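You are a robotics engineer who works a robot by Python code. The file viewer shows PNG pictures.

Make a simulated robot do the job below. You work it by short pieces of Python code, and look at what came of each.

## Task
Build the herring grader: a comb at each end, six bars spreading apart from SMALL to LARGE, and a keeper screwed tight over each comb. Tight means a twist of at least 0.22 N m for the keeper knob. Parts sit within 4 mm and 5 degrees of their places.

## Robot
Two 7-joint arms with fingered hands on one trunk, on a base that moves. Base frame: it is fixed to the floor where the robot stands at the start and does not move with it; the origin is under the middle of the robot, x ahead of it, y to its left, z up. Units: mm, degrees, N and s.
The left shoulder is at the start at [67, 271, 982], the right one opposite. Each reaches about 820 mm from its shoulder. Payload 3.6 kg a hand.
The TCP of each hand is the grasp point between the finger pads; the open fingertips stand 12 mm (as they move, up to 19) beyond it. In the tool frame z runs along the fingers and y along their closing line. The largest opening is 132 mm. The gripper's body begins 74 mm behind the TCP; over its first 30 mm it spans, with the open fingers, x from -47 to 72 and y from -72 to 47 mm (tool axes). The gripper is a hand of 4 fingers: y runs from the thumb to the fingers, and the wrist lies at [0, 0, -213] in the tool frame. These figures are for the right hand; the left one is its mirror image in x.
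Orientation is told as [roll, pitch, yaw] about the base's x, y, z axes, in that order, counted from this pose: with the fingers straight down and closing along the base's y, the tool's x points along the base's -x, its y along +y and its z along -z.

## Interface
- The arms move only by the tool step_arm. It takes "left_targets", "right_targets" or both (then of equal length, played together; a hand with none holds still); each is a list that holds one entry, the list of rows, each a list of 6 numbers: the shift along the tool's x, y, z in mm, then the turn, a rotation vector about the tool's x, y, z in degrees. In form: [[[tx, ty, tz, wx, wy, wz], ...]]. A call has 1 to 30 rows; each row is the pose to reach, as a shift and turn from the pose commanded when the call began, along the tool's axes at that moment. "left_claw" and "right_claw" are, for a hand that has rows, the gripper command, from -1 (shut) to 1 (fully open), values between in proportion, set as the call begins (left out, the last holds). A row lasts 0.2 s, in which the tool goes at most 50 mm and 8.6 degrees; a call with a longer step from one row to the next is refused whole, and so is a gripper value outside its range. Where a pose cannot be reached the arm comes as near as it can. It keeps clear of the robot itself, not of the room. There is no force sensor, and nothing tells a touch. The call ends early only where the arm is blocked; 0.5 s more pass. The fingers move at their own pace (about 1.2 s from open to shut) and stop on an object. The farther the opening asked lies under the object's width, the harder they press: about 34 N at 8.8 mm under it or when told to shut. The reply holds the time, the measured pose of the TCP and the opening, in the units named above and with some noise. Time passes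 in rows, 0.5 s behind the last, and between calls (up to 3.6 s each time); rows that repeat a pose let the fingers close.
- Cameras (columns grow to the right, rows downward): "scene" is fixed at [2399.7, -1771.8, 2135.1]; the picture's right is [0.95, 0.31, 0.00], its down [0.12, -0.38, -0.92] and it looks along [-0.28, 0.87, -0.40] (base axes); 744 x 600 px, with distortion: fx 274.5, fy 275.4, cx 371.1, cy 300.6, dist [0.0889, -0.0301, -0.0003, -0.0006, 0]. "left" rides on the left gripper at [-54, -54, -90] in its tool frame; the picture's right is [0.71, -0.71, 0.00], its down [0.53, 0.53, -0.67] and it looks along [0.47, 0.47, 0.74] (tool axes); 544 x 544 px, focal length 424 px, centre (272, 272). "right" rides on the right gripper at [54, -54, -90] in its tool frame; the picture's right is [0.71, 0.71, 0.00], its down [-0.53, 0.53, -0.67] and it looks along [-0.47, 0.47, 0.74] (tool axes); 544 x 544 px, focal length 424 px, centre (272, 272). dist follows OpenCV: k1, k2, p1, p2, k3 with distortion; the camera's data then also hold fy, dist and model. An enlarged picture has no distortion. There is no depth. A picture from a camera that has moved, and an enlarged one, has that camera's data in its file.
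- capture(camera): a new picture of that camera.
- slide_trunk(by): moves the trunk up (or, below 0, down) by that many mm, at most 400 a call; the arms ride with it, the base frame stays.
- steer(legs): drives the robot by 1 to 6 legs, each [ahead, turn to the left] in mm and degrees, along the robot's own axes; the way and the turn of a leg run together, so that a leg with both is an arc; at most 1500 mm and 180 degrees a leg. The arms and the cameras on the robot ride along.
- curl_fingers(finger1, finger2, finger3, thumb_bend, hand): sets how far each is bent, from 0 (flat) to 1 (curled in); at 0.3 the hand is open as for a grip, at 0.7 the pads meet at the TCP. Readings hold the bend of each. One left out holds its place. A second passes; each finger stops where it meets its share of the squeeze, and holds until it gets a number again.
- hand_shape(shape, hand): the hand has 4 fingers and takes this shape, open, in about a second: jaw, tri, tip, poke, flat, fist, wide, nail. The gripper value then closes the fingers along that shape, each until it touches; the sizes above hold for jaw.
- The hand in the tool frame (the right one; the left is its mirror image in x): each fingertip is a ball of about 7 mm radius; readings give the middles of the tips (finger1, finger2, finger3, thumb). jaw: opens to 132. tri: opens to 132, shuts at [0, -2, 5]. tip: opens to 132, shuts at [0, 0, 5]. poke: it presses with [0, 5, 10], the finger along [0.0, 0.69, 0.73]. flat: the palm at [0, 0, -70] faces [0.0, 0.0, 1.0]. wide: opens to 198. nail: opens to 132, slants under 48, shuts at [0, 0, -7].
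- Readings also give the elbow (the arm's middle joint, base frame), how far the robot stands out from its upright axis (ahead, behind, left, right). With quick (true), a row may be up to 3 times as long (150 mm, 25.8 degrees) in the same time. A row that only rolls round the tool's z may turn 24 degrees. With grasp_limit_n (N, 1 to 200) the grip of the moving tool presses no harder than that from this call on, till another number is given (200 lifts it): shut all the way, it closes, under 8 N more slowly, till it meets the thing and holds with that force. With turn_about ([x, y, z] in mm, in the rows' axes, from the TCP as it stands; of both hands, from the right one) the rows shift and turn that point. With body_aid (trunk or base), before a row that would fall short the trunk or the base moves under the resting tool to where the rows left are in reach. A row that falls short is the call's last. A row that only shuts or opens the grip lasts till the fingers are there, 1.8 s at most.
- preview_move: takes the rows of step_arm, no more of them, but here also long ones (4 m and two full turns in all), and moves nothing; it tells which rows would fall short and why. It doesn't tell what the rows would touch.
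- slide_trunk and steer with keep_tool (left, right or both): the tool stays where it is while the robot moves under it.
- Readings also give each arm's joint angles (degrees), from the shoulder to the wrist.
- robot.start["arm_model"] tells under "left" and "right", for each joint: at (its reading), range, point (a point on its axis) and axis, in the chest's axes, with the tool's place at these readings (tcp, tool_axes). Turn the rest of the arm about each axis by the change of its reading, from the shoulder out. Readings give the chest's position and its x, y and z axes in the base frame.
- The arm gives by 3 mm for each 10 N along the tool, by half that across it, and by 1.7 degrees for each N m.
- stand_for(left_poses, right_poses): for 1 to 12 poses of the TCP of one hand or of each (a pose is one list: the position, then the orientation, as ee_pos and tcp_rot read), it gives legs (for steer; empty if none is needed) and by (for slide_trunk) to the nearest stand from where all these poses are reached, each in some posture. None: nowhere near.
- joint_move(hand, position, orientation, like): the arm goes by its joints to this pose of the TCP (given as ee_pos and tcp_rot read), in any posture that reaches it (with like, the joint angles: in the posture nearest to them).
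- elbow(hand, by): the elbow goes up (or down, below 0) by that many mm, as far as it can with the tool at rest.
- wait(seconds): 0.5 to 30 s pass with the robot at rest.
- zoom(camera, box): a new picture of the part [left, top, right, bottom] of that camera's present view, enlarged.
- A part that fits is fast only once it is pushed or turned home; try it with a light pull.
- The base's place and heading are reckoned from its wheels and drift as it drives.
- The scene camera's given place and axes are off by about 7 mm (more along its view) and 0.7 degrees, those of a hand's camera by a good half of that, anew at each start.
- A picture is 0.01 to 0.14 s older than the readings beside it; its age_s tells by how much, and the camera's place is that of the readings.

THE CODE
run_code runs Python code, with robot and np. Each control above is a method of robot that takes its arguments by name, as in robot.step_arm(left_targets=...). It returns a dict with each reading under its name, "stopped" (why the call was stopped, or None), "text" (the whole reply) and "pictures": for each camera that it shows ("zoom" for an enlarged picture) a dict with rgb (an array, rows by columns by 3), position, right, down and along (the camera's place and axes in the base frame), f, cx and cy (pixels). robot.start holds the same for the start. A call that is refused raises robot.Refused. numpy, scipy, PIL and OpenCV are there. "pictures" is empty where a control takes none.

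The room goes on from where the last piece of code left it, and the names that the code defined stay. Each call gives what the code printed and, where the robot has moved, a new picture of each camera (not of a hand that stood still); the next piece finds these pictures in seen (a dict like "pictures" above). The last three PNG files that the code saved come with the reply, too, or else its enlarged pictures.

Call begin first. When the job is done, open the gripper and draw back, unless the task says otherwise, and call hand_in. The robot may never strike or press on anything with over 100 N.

Request:
begin()

```text
The code runs in /workdir/runs/start0.
time: 0.0
left_ee_pos: [441.3, 332.5, 1150.5]
left_tcp_rot: [0.0, 0.1, 0.0]
left_gripper_width: 132.1
left_shape: jaw
left_bend: [0.3, 0.3, 0.3, 0.3]
left_fingertips: [[-72.8, 0.4, 4.9], [0.1, 72.6, 4.8], [72.9, 0.2, 4.4], [0.0, -72.7, 4.6]]
left_joint angles: [158.9, 65.2, -121.3, 63.9, -44.6, 115.2, -66.1]
left_elbow: [206.5, 412.8, 1222.6]
right_ee_pos: [409.2, -89.6, 1189.4]
right_tcp_rot: [0.2, -0.2, 0.0]
right_gripper_width: 131.7
right_shape: jaw
right_bend: [0.3, 0.3, 0.3, 0.3]
right_fingertips: [[72.3, 0.0, 5.5], [-0.4, 71.7, 4.5], [-71.5, -0.2, 4.7], [0.4, -73.2, 5.3]]
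right_joint angles: [162.9, 33.6, -119.7, 47.3, 156.8, -115.3, -47.9]
right_elbow: [215.5, -248.0, 1254.1]
trunk travel left (down, up): [-225.0, 451.0]
robot x, y, heading: [2.4, 4.0, 0.0]
stands out: [524.0, 250.0, 492.0, 336.0]
chest position: [35.4, 0.9, 947.6]
chest axes: [[0.9867, 0.0, -0.1623], [0.0, 1.0, 0.0], [0.1623, 0.0, 0.9867]]
at 0 s; pictures: scene, right, left
```

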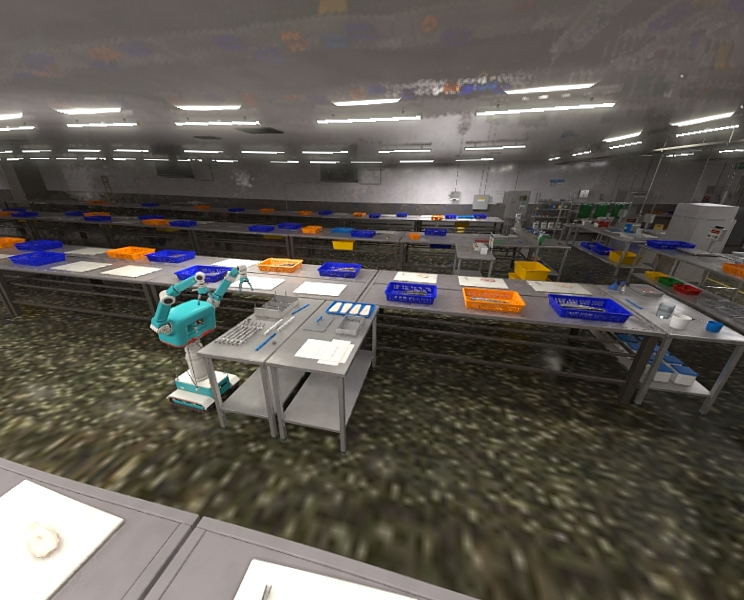

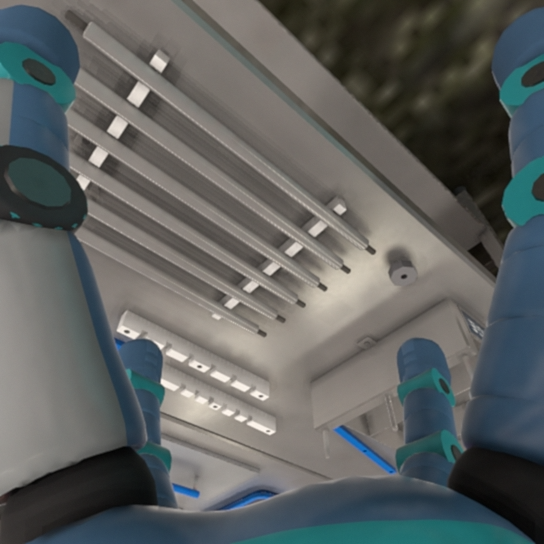

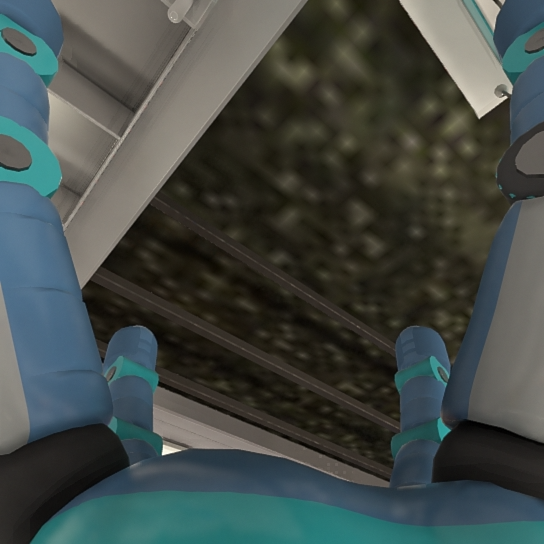

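```python
r=robot.zoom(camera="scene", box=[190,270,390,400])
r=robot.zoom(camera="scene", box=[205,285,315,365])
print(robot.start.keys())
print(robot.start["arm_model"])
for k,v in robot.start['pictures'].items():
    print(k,{a:b for a,b in v.items() if a!='rgb'})
```

```text
dict_keys(['stopped', 'text', 'time', 'left_ee_pos', 'left_tcp_rot', 'left_gripper_width', 'left_shape', 'left_bend', 'left_fingertips', 'left_joint angles', 'left_elbow', 'right_ee_pos', 'right_tcp_rot', 'right_gripper_width', 'right_shape', 'right_bend', 'right_fingertips', 'right_joint angles', 'right_elbow', 'trunk travel left (down, up)', 'robot x, y, heading', 'stands out', 'chest position', 'chest axes', 'pictures', 'arm_model'])
{'left': {'at': [158.85, 65.21, -121.3, 63.92, -44.59, 115.24, -66.07], 'range': [[-66.0, 170.0], [-23.0, 147.0], [-147.0, 147.0], [2.0, 144.0], [-164.0, 164.0], [-115.0, 115.0], [-172.0, 172.0]], 'point': [[18.9, 214.5, 1.4], [26.1, 271.1, 38.5], [48.7, 320.3, 114.9], [122.0, 415.7, 299.4], [188.0, 404.2, 369.2], [334.2, 332.4, 477.8], [343.1, 332.4, 423.6]], 'axis': [[0.0003, -0.9553, -0.2956], [-0.9329, -0.1066, 0.3439], [-0.2406, -0.5258, -0.8159], [0.6581, 0.5295, -0.5353], [-0.7466, 0.3668, -0.555], [0.4002, 0.9141, 0.0658], [-0.1624, 0.0, 0.9867]], 'slides': [False, False, False, False, False, False, False], 'tcp': [368.8, 332.4, 267.8], 'tool_axes': [[-0.9867, -0.0001, -0.1624], [-0.0001, 1.0, -0.0001], [0.1624, 0.0, -0.9867]]}, 'right': {'at': [162.89, 33.62, -119.7, 47.34, 156.77, -115.27, -47.93], 'range': [[-66.0, 170.0], [-23.0, 147.0], [-147.0, 147.0], [2.0, 144.0], [-164.0, 164.0], [-115.0, 115.0], [-172.0, 172.0]], 'point': [[18.9, -214.6, 1.4], [24.8, -271.0, 38.9], [51.1, -271.0, 128.8], [128.5, -246.9, 333.6], [178.3, -207.4, 406.4], [294.3, -88.9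, 510.7], [303.4, -88.8, 456.4]], 'axis': [[-0.0003, -0.9554, 0.2955], [0.956, -0.087, -0.2803], [0.2814, 0.0006, 0.9596], [-0.7891, 0.5692, 0.2311], [0.5922, 0.605, 0.5322], [0.6608, -0.7426, 0.1089], [0.1641, 0.0014, -0.9864]], 'slides': [False, False, False, False, False, False, False], 'tcp': [329.3, -88.6, 300.7], 'tool_axes': [[-0.9864, 0.0004, -0.1641], [0.0002, 1.0, 0.0014], [0.1641, 0.0014, -0.9864]]}}
scene {'position': array([ 2399.7, -1771.8,  2135.1]), 'right': array([0.9516, 0.3074, 0.    ]), 'down': array([ 0.1233, -0.3818, -0.916 ]), 'along': array([-0.2816,  0.8716, -0.4013]), 'f': 274.5, 'cx': 371.1, 'cy': 300.6, 'fy': 275.4, 'dist': array([ 0.0889, -0.0301, -0.0003, -0.0006,  0.    ]), 'model': 'radial', 'age_s': 0.032}
right {'position': array([ 356.2, -142.2, 1279.9]), 'right': array([-7.069e-01,  7.073e-01,  7.000e-04]), 'down': array([0.527 , 0.526 , 0.6675]), 'along': array([ 0.4717,  0.4722, -0.7446]), 'f': 424.5, 'cx': 272.0, 'cy': 272.0, 'age_s': 0.029}
left {'position': array([ 497. ,  277.3, 1240. ]), 'right': array([-0.7074, -0.7069,  0.001 ]), 'down': array([-0.525 ,  0.5263,  0.6689]), 'along': array([-0.4734,  0.4725, -0.7434]), 'f': 424.5, 'cx': 272.0, 'cy': 272.0, 'age_s': 0.034}
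at 0 s; pictures: 002_zoom.png, 003_zoom.png
```

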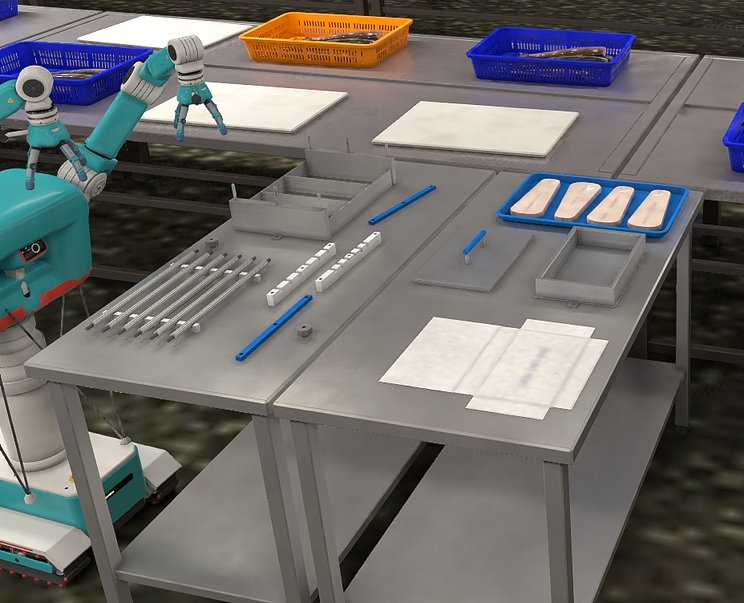

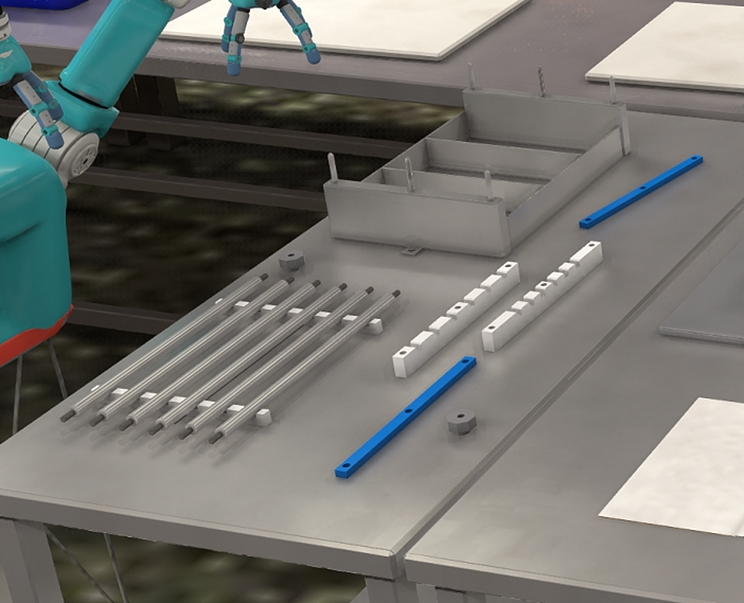

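```python
import numpy as np, cv2, os, pickle
from scipy.spatial.transform import Rotation as Rot
from PIL import Image
np.set_printoptions(precision=1, suppress=True, linewidth=160)
R0=np.diag([-1.,1,-1])
def Rm(rpy): return Rot.from_euler('xyz',rpy,degrees=True).as_matrix()@R0
def rpy(R): return Rot.from_matrix(R@R0.T).as_euler('xyz',degrees=True)
def ray(p,u,v):
    if 'dist' in p and p['dist'] is not None and np.any(p['dist']):
        K=np.array([[p['f'],0,p['cx']],[0,p.get('fy',p['f']),p['cy']],[0,0,1]])
        x,y=cv2.undistortPoints(np.array([[[u,v]]],float),K,np.array(p['dist']))[0,0]
    else:
        x=(u-p['cx'])/p['f']; y=(v-p['cy'])/p.get('fy',p['f'])
    d=np.array(p['along'])+x*np.array(p['right'])+y*np.array(p['down'])
    return np.array(p['position'],float),d/np.linalg.norm(d)
def onz(p,u,v,z):
    o,d=ray(p,u,v); return o+d*(z-o[2])/d[2]
def proj(p,P):
    q=np.array(P,float)-p['position']
    z=q@p['along']
    return np.stack([p['cx']+p['f']*(q@p['right'])/z, p['cy']+p.get('fy',p['f'])*(q@p['down'])/z],-1)
def tri(obs):
    A=np.zeros((3,3));b=np.zeros(3);L=[]
    for p,u,v in obs:
        o,d=ray(p,u,v);M=np.eye(3)-np.outer(d,d);A+=M;b+=M@o;L.append((M,o))
    X=np.linalg.solve(A,b)
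    return X,np.array([np.linalg.norm(M@(X-o)) for M,o in L])
Z={}
Z['s1']=robot.zoom(camera="scene", box=[248,292,304,326])['pictures']['zoom']
Z['r1']=robot.zoom(camera="right", box=[100,280,300,480])['pictures']['zoom']
Z['r2']=robot.zoom(camera="right", box=[300,230,520,480])['pictures']['zoom']
print({a:b for a,b in Z['s1'].items() if a!='rgb'})
```

```text
{'position': array([ 2399.7, -1771.8,  2135.1]), 'right': array([1. , 0.3, 0. ]), 'down': array([ 0.1, -0.4, -0.9]), 'along': array([-0.3,  0.9, -0.4]), 'f': 3755.5, 'cx': 1656.3, 'cy': 187.4, 'age_s': 0.032}
at 0 s; pictures: 004_zoom.png, 005_zoom.png, 006_zoom.png
```

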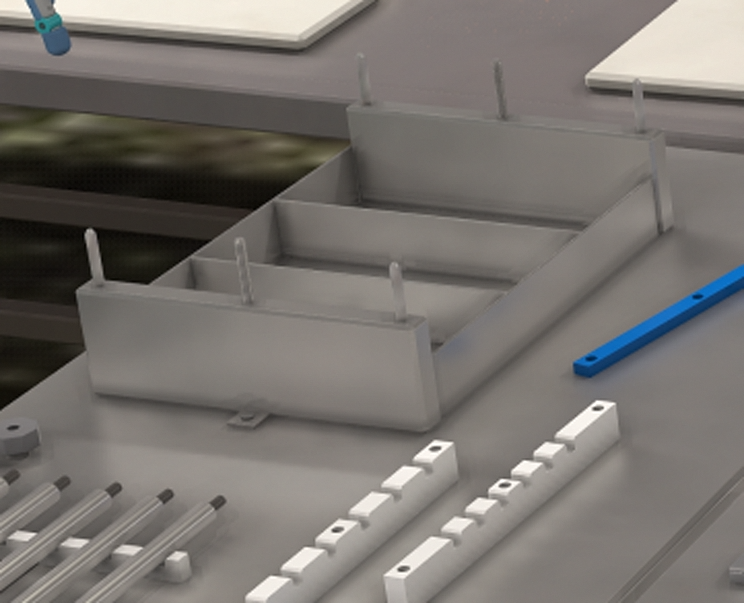

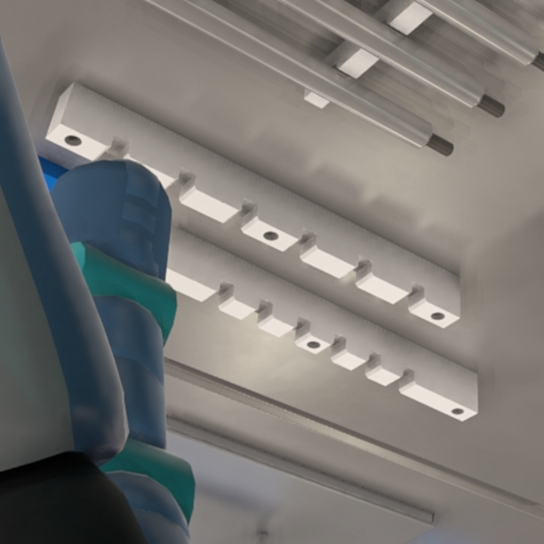

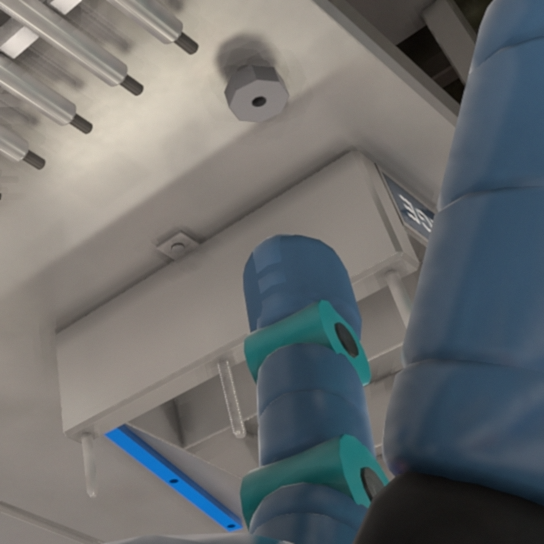

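```python
for n,a,b,k in [('knob',(14,427),(259,101),'r2'),('stud-y',(240,240),(240,435),'r2'),('pinfar',(395,264),(92,495),'r2'),
 ('combA end',(436,449),(437,316),'r1'),('combA mid',(338,529),(271,236),'r1'),('combB end',(598,408),(458,411),'r1'),('combB mid',(505,485),(313,345),'r1'),
 ('bolt',(248,417),(178,246),'r2'),('corner',(92,393),(358,149),'r2'),('keeper hole',(697,297),(174,481),'r2')]:
    print(n,*tri([(Z['s1'],*a),(Z[k],*b)]))
```

```text
knob [489.7 218.3 872.7] [18.5 18.5]
stud-y [612.9 335.1 990.4] [16. 16.]
pinfar [737.8 347.3 982.8] [15.6 15.6]
combA end [809.7 276.4 877.4] [17.9 17.9]
combA mid [817.1 152.9 876.8] [18.2 18.2]
combB end [884.8 368.8 877.6] [17.3 17.3]
combB mid [889.3 244.3 877.2] [17.9 17.9]
bolt [615.5 314.8 853.9] [17.8 17.8]
corner [475.5 315.1 853.5] [19.2 19.2]
keeper hole [828.7 593.7 859.5] [16.9 16.9]
at 0 s; pictures: none, as the robot has not moved
```

```python
ST={'r':robot.start}
LOG=[]
def upd(r):
    ST['r']=r; return r
def meas(h,r=None):
    r=r or ST['r']; return np.array(r[h+'_ee_pos'],float),Rm(r[h+'_tcp_rot'])
cmd={}
def sync(h=None):
    for k in ([h] if h else ['left','right']): cmd[k]=meas(k)
sync()
def show(r=None,hs=('left','right')):
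    r=r or ST['r']
    for h in hs:
        print(h,np.array(r[h+'_ee_pos']),np.array(r[h+'_tcp_rot']),'w',r[h+'_gripper_width'],'q',np.round(r[h+'_joint angles']).astype(int),'el',np.round(r[h+'_elbow']).astype(int))
    print(' t',r['time'],'base',r['robot x, y, heading'],'chest',r['chest position'],'trunk',r['trunk travel left (down, up)'],'stopped',r['stopped'])
def rowsfor(h,wps,step=40,ang=7):
    p0,Ra=cmd[h]; rows=[]; pp,Rp=p0,Ra
    for p,R in wps:
        p=np.array(p,float)
        rv=Rot.from_matrix(Rp.T@R).as_rotvec()
        n=max(1,int(np.ceil(max(np.linalg.norm(p-pp)/step,np.degrees(np.linalg.norm(rv))/ang)-1e-9)))
        for i in range(1,n+1):
            pi=pp+(p-pp)*i/n; Ri=Rp@Rot.from_rotvec(rv*i/n).as_matrix()
            rows.append((pi,Ri))
        pp,Rp=p,R
    return rows
def rel(h,poses):
    p0,Ra=cmd[h]
    return [[float(x) for x in np.r_[Ra.T@(p-p0),Rot.from_matrix(Ra.T@R).as_rotvec(degrees=True)]] for p,R in poses]
def path(h,wps,step=40,ang=7,claw=None,hold=0,**kw):
    poses=rowsfor(h,wps,step,ang); poses+= [poses[-1]]*hold
    while poses:
        ch,poses=poses[:30],poses[30:]
        a={h+'_targets':[rel(h,ch)]}
        if claw is not None: a[h+'_claw']=float(claw)
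        r=upd(robot.step_arm(**a,**kw))
        cmd[h]=ch[-1]
        pm,Rr=meas(h)
        e=np.linalg.norm(pm-ch[-1][0]); ea=np.degrees(np.linalg.norm(Rot.from_matrix(Rr.T@ch[-1][1]).as_rotvec()))
        if r['stopped'] or e>8 or ea>4:
            print('!! stopped',r['stopped'],'err',round(e,1),round(ea,1)); print(r['text'][:700])
            sync(h); return False
    return True
def goto(h,p,R=None,**kw):
    if R is None: R=cmd[h][1]
    elif np.shape(R)==(3,): R=Rm(R)
    return path(h,[(p,R)],**kw)
def move(h,d,**kw): return goto(h,cmd[h][0]+np.array(d,float),cmd[h][1],**kw)
r=upd(robot.slide_trunk(by=200)); show()
r=upd(robot.hand_shape(shape='wide',hand='left'))
r=upd(robot.hand_shape(shape='wide',hand='right')); show(); sync()
print(r['text'])
```

```text
left [ 444.8  332.6 1348.4] [0.  0.2 0.1] w 132.1 q [ 145   59 -119   55  -45  115  -71] el [ 201  396 1421]
right [ 382.3  -89.3 1409.5] [-0.1 -3.4  0. ] w 131.7 q [ 159   29 -129   42  164 -115  -54] el [ 167 -226 1463]
 t 2.9 base [2.4, 4.0, 0.0] chest [6.9, -0.3, 1147.7] trunk [-425.0, 251.0] stopped None
left [ 442.5  333.2 1349.9] [0.  0.1 0.1] w 195.5 q [ 145   59 -119   55  -45  115  -71] el [ 199  398 1423]
right [ 380.4  -90.  1411.2] [-0.1 -3.4  0. ] w 196.1 q [ 159   29 -129   42  164 -116  -54] el [ 169 -224 1465]
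 t 4.7 base [2.4, 4.0, 0.0] chest [6.4, -0.2, 1147.9] trunk [-425.0, 251.0] stopped None
time: 4.7
left_ee_pos: [442.5, 333.2, 1349.9]
left_tcp_rot: [0.0, 0.1, 0.1]
left_gripper_width: 195.5
left_shape: wide
left_bend: [0.0, 0.0, 0.0, 0.03]
left_fingertips: [[-104.0, 0.2, -18.3], [1.0, 104.5, -17.7], [103.6, 0.1, -18.0], [0.5, -104.9, -18.6]]
left_joint angles: [145.4, 59.2, -119.2, 55.1, -44.8, 115.4, -70.9]
left_elbow: [199.1, 397.7, 1422.9]
right_ee_pos: [380.4, -90.0, 1411.2]
right_tcp_rot: [-0.1, -3.4, 0.0]
right_gripper_width: 196.1
right_shape: wide
right_bend: [0.0, 0.0, 0.0, 0.04]
right_fingertips: [[104.2, 0.8, -16.7], [0.1, 105.0, -16.9], [-104.2, -0.7, -16.4], [0.1, -103.0, -17.3]]
right_joint angles: [159.0, 28.8, -129.2, 41.9, 163.5, -115.5, -54.4]
right_elbow: [168.7, -224.1, 1464.6]
trunk travel left (down, up): [-425.0, 251.0]
robot x, y, heading: [2.4, 4.0, 0.0]
stands out: [557.0, 250.0, 470.0, 334.0]
chest position: [6.4, -0.2, 1147.9]
chest axes: [[0.9996, 0.0, -0.0294], [0.0, 1.0, 0.0], [0.0294, 0.0, 0.9996]]
at 5 s; pictures: scene, right, left
```

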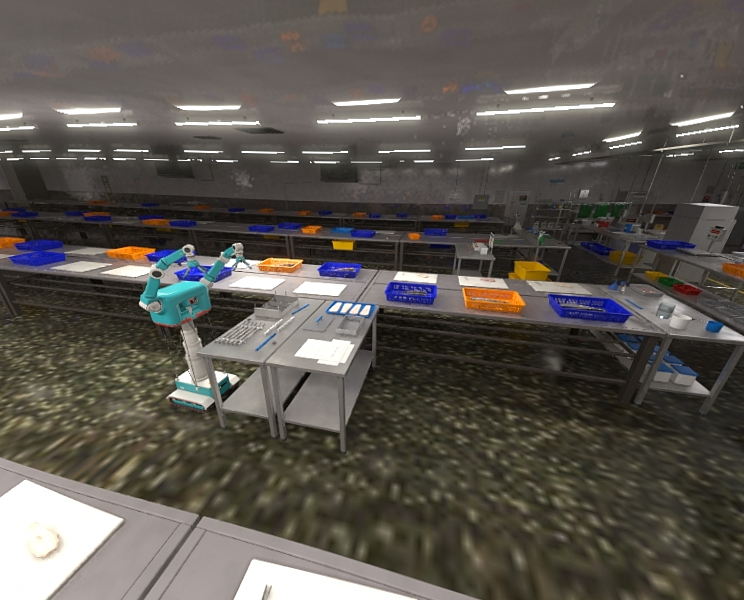

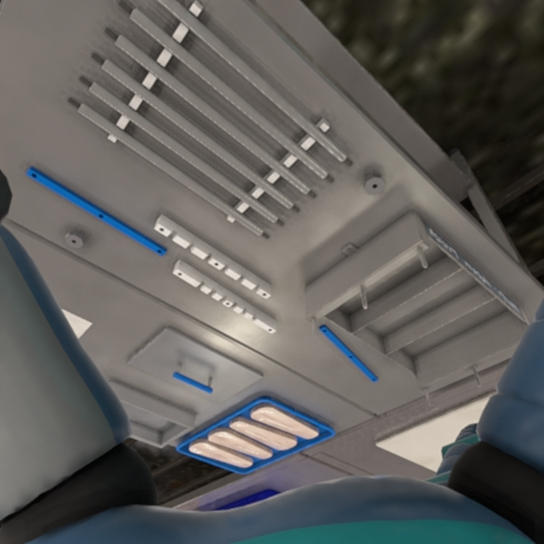

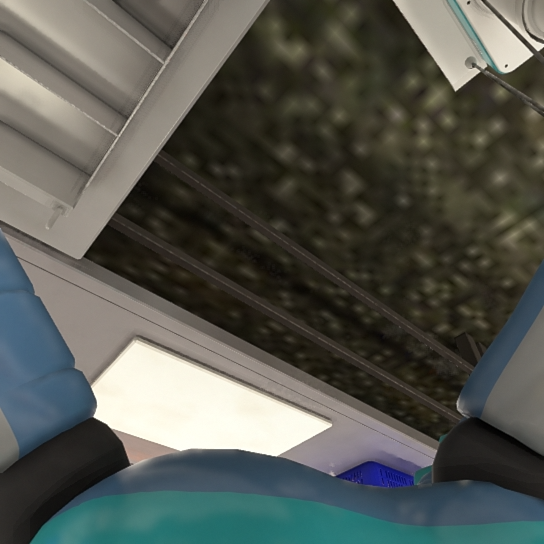

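```python
from scipy.optimize import least_squares
AM=robot.start['arm_model']
def chest(r=None):
    r=r or ST['r']; return np.array(r['chest position'],float),np.array(r['chest axes'],float).T
def fk(h,q,ch=None,full=False):
    m=AM[h]; R=np.eye(3); t=np.zeros(3); pts=[]
    for i in range(7):
        a=np.array(m['axis'][i]); a=a/np.linalg.norm(a); p=np.array(m['point'][i])
        pts.append(R@p+t)
        Ri=Rot.from_rotvec(a*np.radians(q[i]-m['at'][i])).as_matrix()
        t=R@(p-Ri@p)+t; R=R@Ri
    P=R@np.array(m['tcp'])+t; RR=R@np.array(m['tool_axes']).T
    cp,cR=ch or chest()
    if full: return cR@P+cp,cR@RR,[cR@x+cp for x in pts]
    return cR@P+cp,cR@RR
for h in ('left','right'):
    p,R,pts=fk(h,ST['r'][h+'_joint angles'],full=True); print(p,rpy(R)); print(np.array(pts))
def ik(h,p,R,q0=None,ch=None,w=0.02,margin=3):
    rg=np.array(AM[h]['range']); lo=rg[:,0]+margin; hi=rg[:,1]-margin
    q0=np.clip(np.array(q0 if q0 is not None else ST['r'][h+'_joint angles'],float),lo+.01,hi-.01)
    def f(q):
        P,RR=fk(h,q,ch)
        return np.r_[P-p,Rot.from_matrix(RR.T@R).as_rotvec(degrees=True)*4,(q-q0)*w]
    s=least_squares(f,q0,bounds=(lo,hi),max_nfev=60)
    return s.x,np.linalg.norm(s.fun[:6])
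V={}
V['r0']=robot.start['pictures']['right']; V['l0']=robot.start['pictures']['left']
V['r1']=seen['right']; V['l1']=seen['left']
Z['a']=robot.zoom(camera="right", box=[410,200,540,330])['pictures']['zoom']
Z['b']=robot.zoom(camera="right", box=[10,140,290,350])['pictures']['zoom']
```

```text
[ 441.7  332.2 1351.5] [0.  0.2 0. ]
[[  25.3  214.3 1148.7]
 [  37.7  271.5 1183.4]
 [  79.4  314.5 1255.5]
 [ 197.7  394.8 1423. ]
 [ 274.9  389.9 1481. ]
 [ 442.4  332.1 1564.3]
 [ 442.2  332.1 1509.4]]
[ 379.9  -89.1 1412.9] [-0.1 -3.5  0. ]
[[  25.3 -214.8 1148.7]
 [  33.6 -271.3 1185.6]
 [  68.9 -264.1 1272. ]
 [ 170.  -226.7 1464.2]
 [ 228.6 -191.9 1532.7]
 [ 367.   -88.8 1625.4]
 [ 370.4  -88.9 1570.5]]
at 5 s; pictures: 011_zoom.png, 012_zoom.png
```

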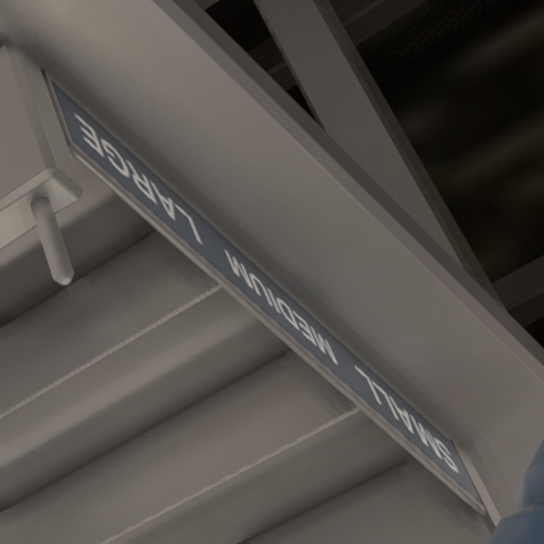

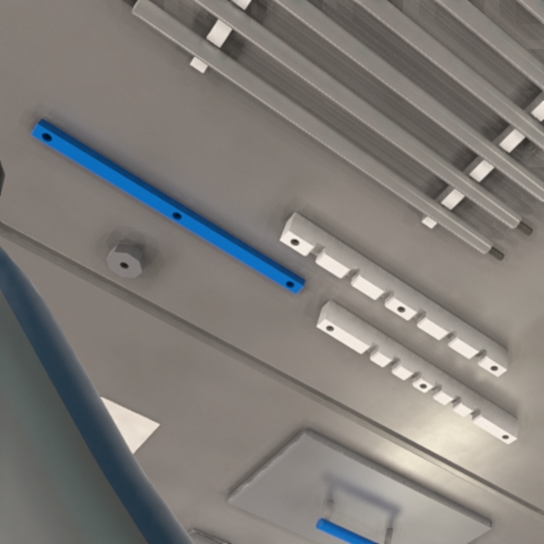

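```python
import time
def hires(cam,n=3):
    W=544; im=np.zeros((W*n,W*n,3),np.uint8); P=[];A=[]
    s=W/n
    for i in range(n):
        for j in range(n):
            r=robot.zoom(camera=cam,box=[j*s,i*s,(j+1)*s,(i+1)*s]); p=r['pictures']['zoom']
            t=p['rgb']; 
            if i==0 and j==0: p0=p
            im[i*W:(i+1)*W,j*W:(j+1)*W]=t[:W,:W]
            P.append(p['position']);A.append([p['right'],p['down'],p['along']])
            if 0: print(p['f'],p['cx'],p['cy'],t.shape)
    return im,P,A,p0,r
t=time.time(); im,P,A,p0,r=hires('right',4); print(time.time()-t)
np.set_printoptions(precision=4)
print(np.array(P)[:6]); print(np.array(A)[:3]); print({k:v for k,v in p0.items() if k!='rgb'}); print(r.keys(), r['text'])
print({k:v for k,v in r['pictures']['zoom'].items() if k!='rgb'})
X=[]
for i in range(6):
    r=robot.capture(camera='right'); X.append(np.r_[r['pictures']['right']['position'],r['pictures']['right']['along']])
print(np.array(X)); print(r['text'])
np.set_printoptions(precision=1)
Image.fromarray(im).resize((1088,1088),Image.LANCZOS).save('a.png')
```

```text
14.717945098876953
[[ 322.3 -142.  1500. ]
 [ 322.3 -142.  1500. ]
 [ 322.3 -142.  1500. ]
 [ 322.3 -142.  1500. ]
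 [ 322.3 -142.  1500. ]
 [ 322.3 -142.  1500. ]]
[[[-0.7046  0.7083 -0.0426]
  [ 0.4869  0.5262  0.6972]
  [ 0.5163  0.4704 -0.7156]]

 [[-0.7046  0.7083 -0.0426]
  [ 0.4869  0.5262  0.6972]
  [ 0.5163  0.4704 -0.7156]]

 [[-0.7046  0.7083 -0.0426]
  [ 0.4869  0.5262  0.6972]
  [ 0.5163  0.4704 -0.7156]]]
{'position': array([ 322.3, -142. , 1500. ]), 'right': array([-0.7046,  0.7083, -0.0426]), 'down': array([0.4869, 0.5262, 0.6972]), 'along': array([ 0.5163,  0.4704, -0.7156]), 'f': 1697.9, 'cx': 1088.0, 'cy': 1088.0, 'age_s': 0.021}
dict_keys(['stopped', 'text', '4.00 times; it has an f, cx and cy of its own', 'pictures']) 4.00 times; it has an f, cx and cy of its own
{'position': array([ 322.3, -142. , 1500. ]), 'right': array([-0.7046,  0.7083, -0.0426]), 'down': array([0.4869, 0.5262, 0.6972]), 'along': array([ 0.5163,  0.4704, -0.7156]), 'f': 1697.9, 'cx': -544.0, 'cy': -544.0, 'age_s': 0.021}
[[ 322.3    -142.     1500.        0.5163    0.4704   -0.7156]
 [ 322.3    -142.     1500.        0.5163    0.4704   -0.7156]
 [ 322.3    -142.     1500.        0.5163    0.4704   -0.7156]
 [ 322.3    -142.     1500.        0.5163    0.4704   -0.7156]
 [ 322.3    -142.     1500.        0.5163    0.4704   -0.7156]
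 [ 322.3    -142.     1500.        0.5163    0.4704   -0.7156]]
taken
at 5 s; pictures: a.png
```

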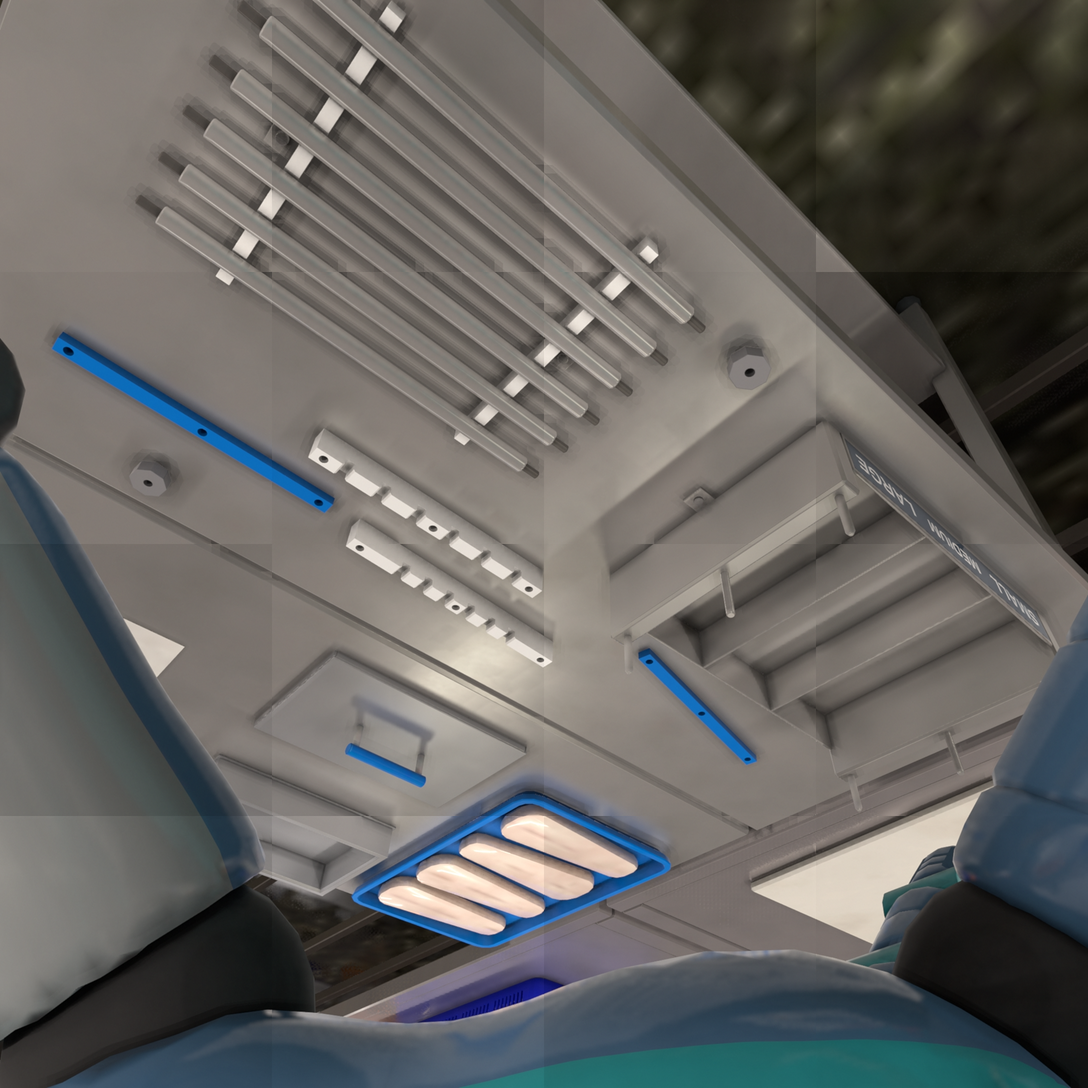

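```python
def hires(cam,n=2):
    W=544; im=np.zeros((W*n,W*n,3),np.uint8); s=W/n
    for i in range(n):
        for j in range(n):
            p=robot.zoom(camera=cam,box=[j*s,i*s,(j+1)*s,(i+1)*s])['pictures']['zoom']
            if i==0 and j==0: p0=dict(p)
            im[i*W:(i+1)*W,j*W:(j+1)*W]=p['rgb'][:W,:W]
    p0['rgb']=im; return p0
H=dict(p0); H['rgb']=cv2.resize(im,(1088,1088),interpolation=cv2.INTER_AREA); H['f']/=2;H['cx']/=2;H['cy']/=2
for n,a,b,k in [('knob',(750,372),(259,101),'r2'),('stud-y',(731,614),(240,435),'r2'),('pinfar',(629,671),(92,495),'r2'),
 ('combA end',(529,589),(437,316),'r1'),('combA mid',(433,528),(271,236),'r1'),('combA end',(323,458),(73,141),'r1'),('combB end',(541,660),(458,411),'r1'),('combB mid',(455,607),(313,345),'r1'),
 ('bolt',(698,499),(178,246),'r2'),('corner',(824,420),(358,149),'r2'),('keeper hole',(702,713),(174,481),'r2')]:
    print(n,*tri([(H,*a),(Z[k],*b)]))
print('edge',onz(H,490,0,850),onz(H,1080,562,850),'far',onz(H,20,440,850),onz(H,750,830,850))
for n,uv in [('k1',(68,351)),('k1',(202,432)),('k1',(319,502)),('k2',(648,661)),('k2',(749,759)),('knob2',(148,483)),('bar',(142,200)),('bar',(535,473)),('bar',(702,328))]: print(n,onz(H,*uv,865))
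print([onz(H,*uv,990) for uv in [(853,533),(859,808),(960,772)]])
for z in (150,250,350): print(onz(V['l1'],455,90,z),onz(V['l1'],395,0,z))
r=robot.zoom(camera="scene", box=[120,230,320,440])
```

```text
knob [502.  250.4 864.9] [1. 1.]
stud-y [629.6 372.5 987.5] [0.8 0.8]
pinfar [758.1 380.  982. ] [0.7 0.7]
combA end [835.6 308.4 872. ] [0.6 0.6]
combA mid [840.7 177.1 873.8] [0.7 0.7]
combA end [845.3  46.  876.2] [0.8 0.8]
combB end [914.9 405.6 871.4] [0.8 0.8]
combB mid [915.6 271.5 874.5] [1. 1.]
bolt [632.3 348.4 847.5] [1.3 1.3]
corner [486.5 348.7 849.3] [2.2 2.2]
keeper hole [854.6 640.6 853. ] [1.1 1.1]
edge [461.9 -92.6 850. ] [395.3 687.6 850. ] far [1070.3 -168.2  850. ] [996.5 942.8 850. ]
k1 [ 920.3 -176.6  865. ]
k1 [913.5 -49.1 865. ]
k1 [905.9  78.6 865. ]
k2 [827.6 498.  865. ]
k2 [865.  753.5 865. ]
knob2 [1011.9  -55.   865. ]
bar [ 746.1 -192.8  865. ]
bar [718.9 201.9 865. ]
bar [506.5 188.1 865. ]
[array([497. , 355.1, 990. ]), array([724.9, 746.8, 990. ]), array([602.5, 748.3, 990. ])]
[-199.9  207.2  150. ] [117.4 203.  150. ]
[-145.8  212.7  250. ] [147.  208.9 250. ]
[-91.6 218.2 350. ] [176.5 214.7 350. ]
at 5 s; pictures: 035_zoom.png
```

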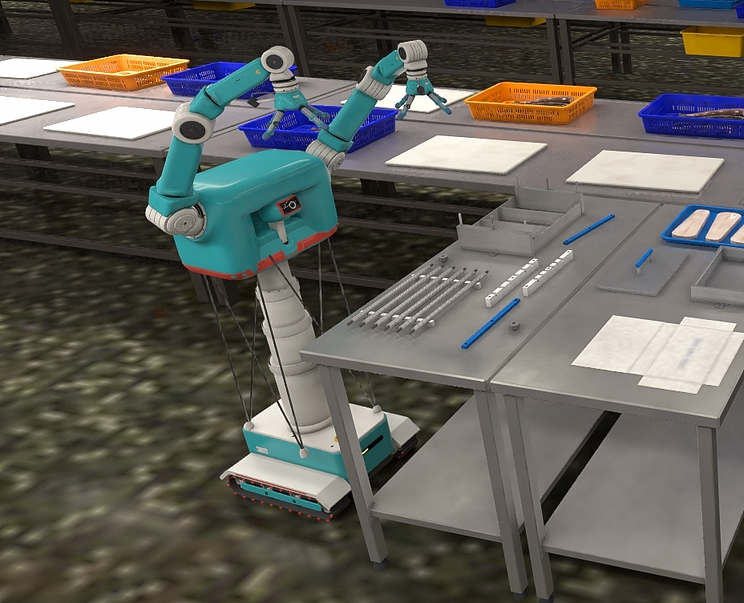

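```python
print(robot.stand_for(right_poses=[[1012,-55,865,0,0,0]])['text'])
print(robot.stand_for(right_poses=[[915,271,870,0,0,90],[602,748,1000,0,0,0],[746,0,870,0,0,90]])['text'])
goto('left',[400,330,1250],[0,0,55]); show()
```

```text
legs: [[0.0, -18.4], [237.2, 0.0], [0.0, 108.4]]
by: -100.0
legs: [[0.0, 63.4], [335.4, 0.0], [0.0, 26.6]]
by: -100.0
left [ 399.6  329.1 1250.8] [ 0.   0.  54.7] w 195.5 q [ 150   75 -124   91  -46   98   -2] el [ 153  464 1405]
right [ 380.3  -90.  1411.4] [-0.1 -3.4  0. ] w 196.1 q [ 159   29 -129   42  164 -115  -54] el [ 170 -225 1465]
 t 7.3 base [2.4, 4.0, 0.0] chest [6.9, -0.8, 1148.0] trunk [-425.0, 251.0] stopped None
at 7 s; pictures: scene, left
```

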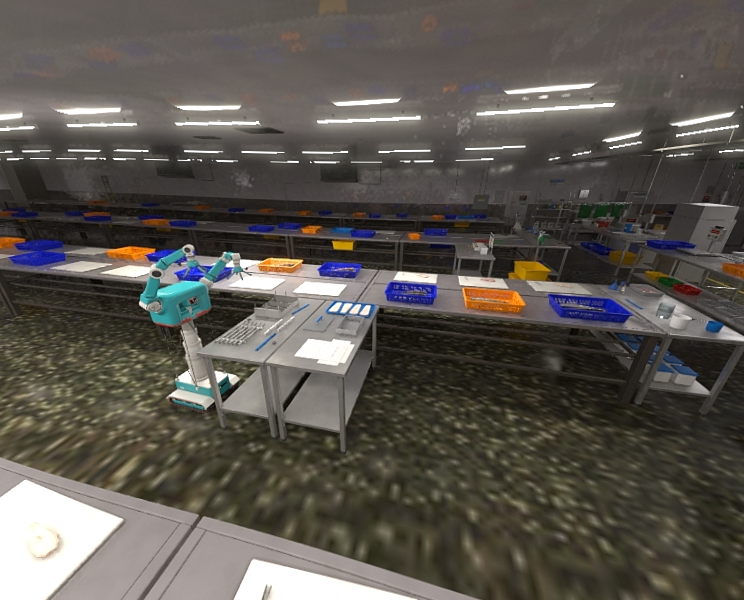

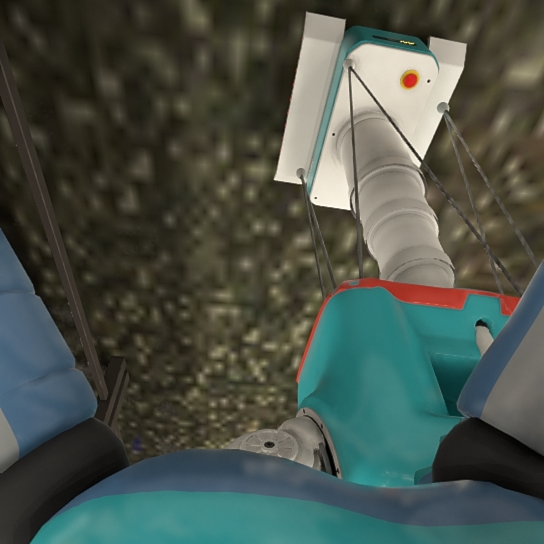

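```python
p=seen['left']
for z in (80,120,160): print(z,[onz(p,*uv,z) for uv in [(306,12),(466,44),(274,180)]])
for z in (950,1000,1050): print(z,[onz(p,*uv,z) for uv in [(335,285),(298,380)]])
r=robot.zoom(camera="scene", box=[155,330,285,450])
```

```text
80 [array([263. , 218.2,  80. ]), array([ 264.3, -222.6,   80. ]), array([-230.2,  214.5,   80. ])]
120 [array([269.8, 222.1, 120. ]), array([ 271. , -204.7,  120. ]), array([-207.8,  218.5,  120. ])]
160 [array([276.5, 226. , 160. ]), array([ 277.7, -186.9,  160. ]), array([-185.5,  222.5,  160. ])]
950 [array([121.9, 199. , 950. ]), array([-91.9, 200.9, 950. ])]
1000 [array([ 167. ,  217.1, 1000. ]), array([ -19.5,  218.7, 1000. ])]
1050 [array([ 212.1,  235.2, 1050. ]), array([  52.9,  236.6, 1050. ])]
at 7 s; pictures: 040_zoom.png
```

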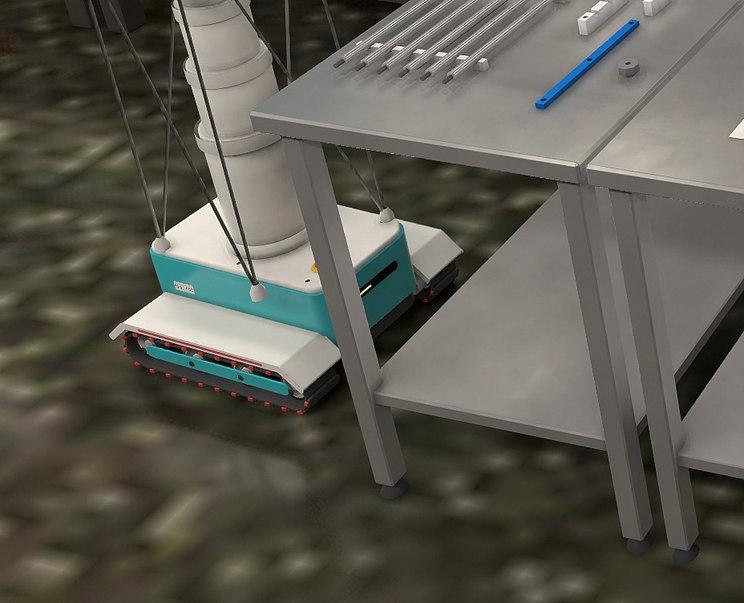

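```python
goto('left',[400,300,1280],[0,0,0])
r=upd(robot.steer(legs=[[0,62.5],[276,0],[0,31.4]])); sync(); show(); print(r['stands out'])
```

```text
left [-158.7  620.  1284.8] [-0.1 -0.1 94.9] w 195.5 q [ 144   72 -110   86  -46  105  -52] el [-289  380 1401]
right [ 231.   635.6 1410.8] [ 0.2 -3.6 95.2] w 196.1 q [ 159   29 -129   42  163 -115  -54] el [ 386  438 1462]
 t 16.2 base [178.0, 250.0, 95.2] chest [177.0, 254.2, 1148.0] trunk [-425.0, 250.0] stopped None
[514.0, 260.0, 530.0, 334.0]
at 16 s; pictures: scene, right, left
```

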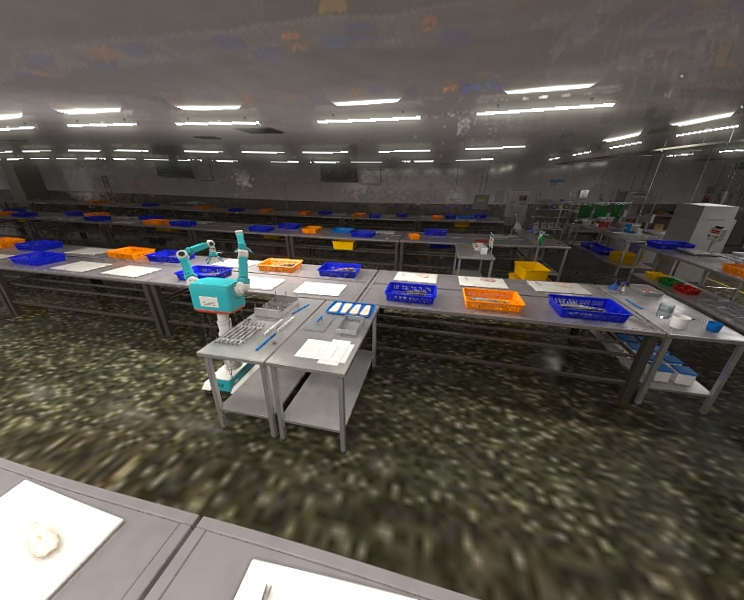

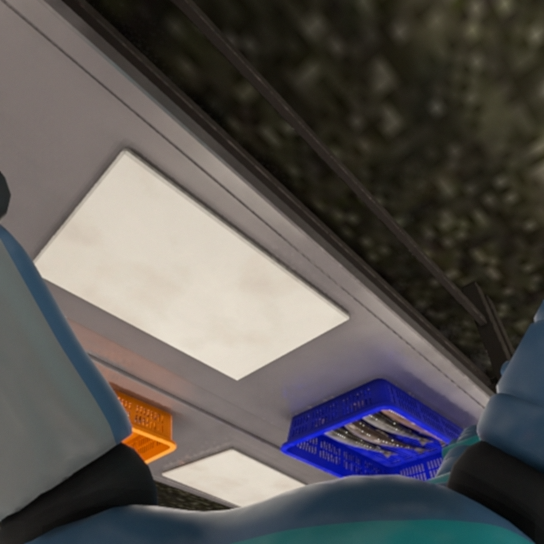

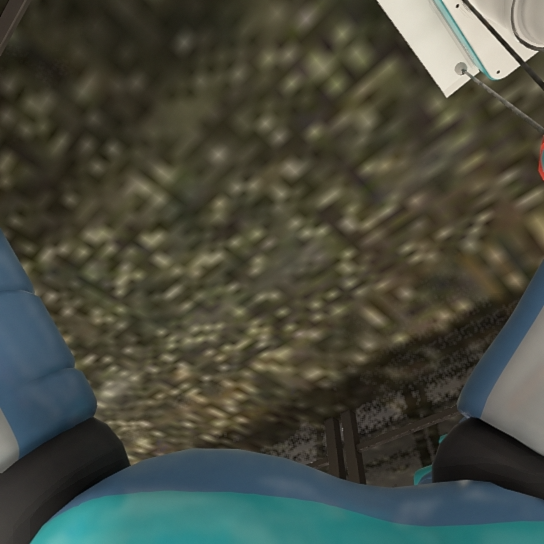

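```python
r=robot.zoom(camera="scene", box=[160,215,350,425])
def wrist_ik(h,p,R,ch,n=6,seed=0):
    rng=np.random.default_rng(seed); rg=np.array(AM[h]['range']); out=[]
    for i in range(n):
        q0=rg[:,0]+(rg[:,1]-rg[:,0])*rng.uniform(.15,.85,7)
        q,e=ik(h,np.array(p,float),R,q0,ch,w=0.003)
        if e<1: out.append((np.min(np.minimum(q-rg[:,0],rg[:,1]-q)),q))
    return sorted(out,key=lambda x:-x[0])
cp,cR=chest()
for dz in (0,100,200):
    ch=(cp+[0,0,dz],cR); print('dz',dz)
    for n,p in dict(combA=(840,177,865),combB=(915,271,865),L=(630,372,1020),S=(602,748,1020),bar1=(520,0,870),bar6=(735,5,870),put1=(530,555,975),keep2=(846,626,855),keep1=(913,-49,855),knob1=(502,250,865)).items():
        s=wrist_ik('right',p,Rm([0,0,0]),ch)
        print(n,[(int(m),np.round(q).astype(int).tolist(),fk('right',q,ch,True)[2][3].round().tolist()) for m,q in s[:2]])
```

```text
dz 0
combA [(20, [8, 126, -125, 106, 45, 32, 36], [724.0, 302.0, 1312.0]), (12, [127, 99, 103, 100, -111, -44, -159], [740.0, 363.0, 1276.0])]
combB [(28, [123, 96, 119, 85, -132, -43, -128], [736.0, 382.0, 1277.0]), (23, [5, 124, -106, 90, 17, 35, 74], [732.0, 316.0, 1298.0])]
L []
S [(20, [103, 1, 105, 91, -96, -95, -68], [347.0, 613.0, 1206.0]), (9, [125, 16, 138, 91, -124, -67, -58], [386.0, 582.0, 1330.0])]
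bar1 [(9, [101, 137, 99, 123, -85, -63, 123], [718.0, 165.0, 1215.0]), (8, [91, 139, 110, 123, 92, 58, -57], [709.0, 157.0, 1236.0])]
bar6 [(3, [-17, 96, -144, 107, 89, 71, -13], [769.0, 277.0, 1177.0]), (3, [72, 125, 144, 100, 69, 49, -7], [734.0, 231.0, 1263.0])]
put1 [(3, [45, 107, -42, 141, 101, -77, 56], [747.0, 373.0, 1245.0]), (3, [139, 2, 144, 141, -104, -51, -89], [301.0, 524.0, 1362.0])]
keep2 [(30, [74, 33, 115, 76, -80, -85, -92], [559.0, 605.0, 1100.0]), (7, [93, 47, 139, 75, -110, -60, -89], [591.0, 595.0, 1202.0])]
keep1 [(19, [-41, 78, -127, 48, 85, 78, 29], [752.0, 185.0, 1124.0]), (3, [-63, 36, 82, 48, -114, 91, 77], [638.0, 40.0, 1076.0])]
knob1 []
dz 100
combA [(17, [-47, 18, 69, 99, -128, 97, 117], [572.0, 68.0, 1060.0]), (16, [120, 114, 125, 91, -118, -28, -155], [755.0, 300.0, 1326.0])]
combB [(14, [-32, 33, 69, 82, -137, 101, 118], [652.0, 155.0, 1046.0]), (14, [29, 46, 133, 82, -51, -96, -129], [676.0, 434.0, 1067.0])]
L []
S [(21, [95, -1, 111, 92, -87, -86, -68], [346.0, 614.0, 1254.0]), (8, [112, 11, 138, 92, -109, -63, -65], [378.0, 612.0, 1357.0])]
bar1 [(21, [-28, 66, -126, 122, 119, 81, -53], [732.0, 189.0, 1140.0])]
bar6 [(10, [-16, 85, -136, 99, 100, 64, -13], [767.0, 262.0, 1212.0]), (6, [-38, -3, 105, 100, -142, 109, 77], [466.0, 86.0, 1012.0])]
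put1 [(5, [111, -13, 140, 139, -75, -68, -99], [264.0, 570.0, 1302.0]), (4, [89, 98, -114, 140, 78, -59, 64], [735.0, 422.0, 1343.0])]
keep2 [(31, [60, 30, 115, 66, -66, -81, -85], [567.0, 576.0, 1126.0]), (16, [10, 46, 31, 65, -146, 98, 149], [683.0, 388.0, 1050.0])]
keep1 [(22, [-44, 66, -111, 29, 74, 67, 39], [724.0, 143.0, 1174.0]), (9, [-37, 44, 138, 29, -2, -87, -127], [684.0, 122.0, 1113.0])]
knob1 []
dz 200
combA [(22, [-35, 14, 71, 84, -142, 88, 105], [558.0, 119.0, 1109.0]), (18, [7, 88, -128, 84, 84, 34, 16], [767.0, 325.0, 1316.0])]
combB [(22, [14, 34, 124, 66, -28, -89, -112], [643.0, 367.0, 1106.0]), (20, [15, 88, -127, 66, 50, 32, 56], [764.0, 347.0, 1313.0])]
L []
S [(20, [85, -3, 116, 87, -79, -78, -66], [356.0, 610.0, 1298.0]), (6, [99, 9, 141, 87, -98, -58, -67], [386.0, 625.0, 1382.0])]
bar1 [(33, [-28, 59, -113, 108, 127, 69, -52], [711.0, 180.0, 1204.0]), (3, [-63, 59, -66, 108, -59, -43, 108], [690.0, 81.0, 1303.0])]
bar6 [(29, [-23, 75, -118, 86, 102, 52, -12], [752.0, 229.0, 1266.0]), (17, [-35, -4, 100, 86, -146, 92, 73], [464.0, 105.0, 1098.0])]
put1 [(13, [79, 84, -122, 130, 61, -46, 76], [714.0, 483.0, 1400.0]), (3, [95, -17, 144, 130, -59, -67, -99], [271.0, 571.0, 1315.0])]
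keep2 [(33, [46, 31, 113, 44, -57, -71, -73], [596.0, 526.0, 1174.0]), (21, [14, 46, 19, 43, -142, 78, 145], [673.0, 409.0, 1149.0])]
keep1 []
knob1 [(7, [-9, 72, -90, 136, -11, -64, 97], [746.0, 287.0, 1229.0])]
at 16 s; pictures: 044_zoom.png
```

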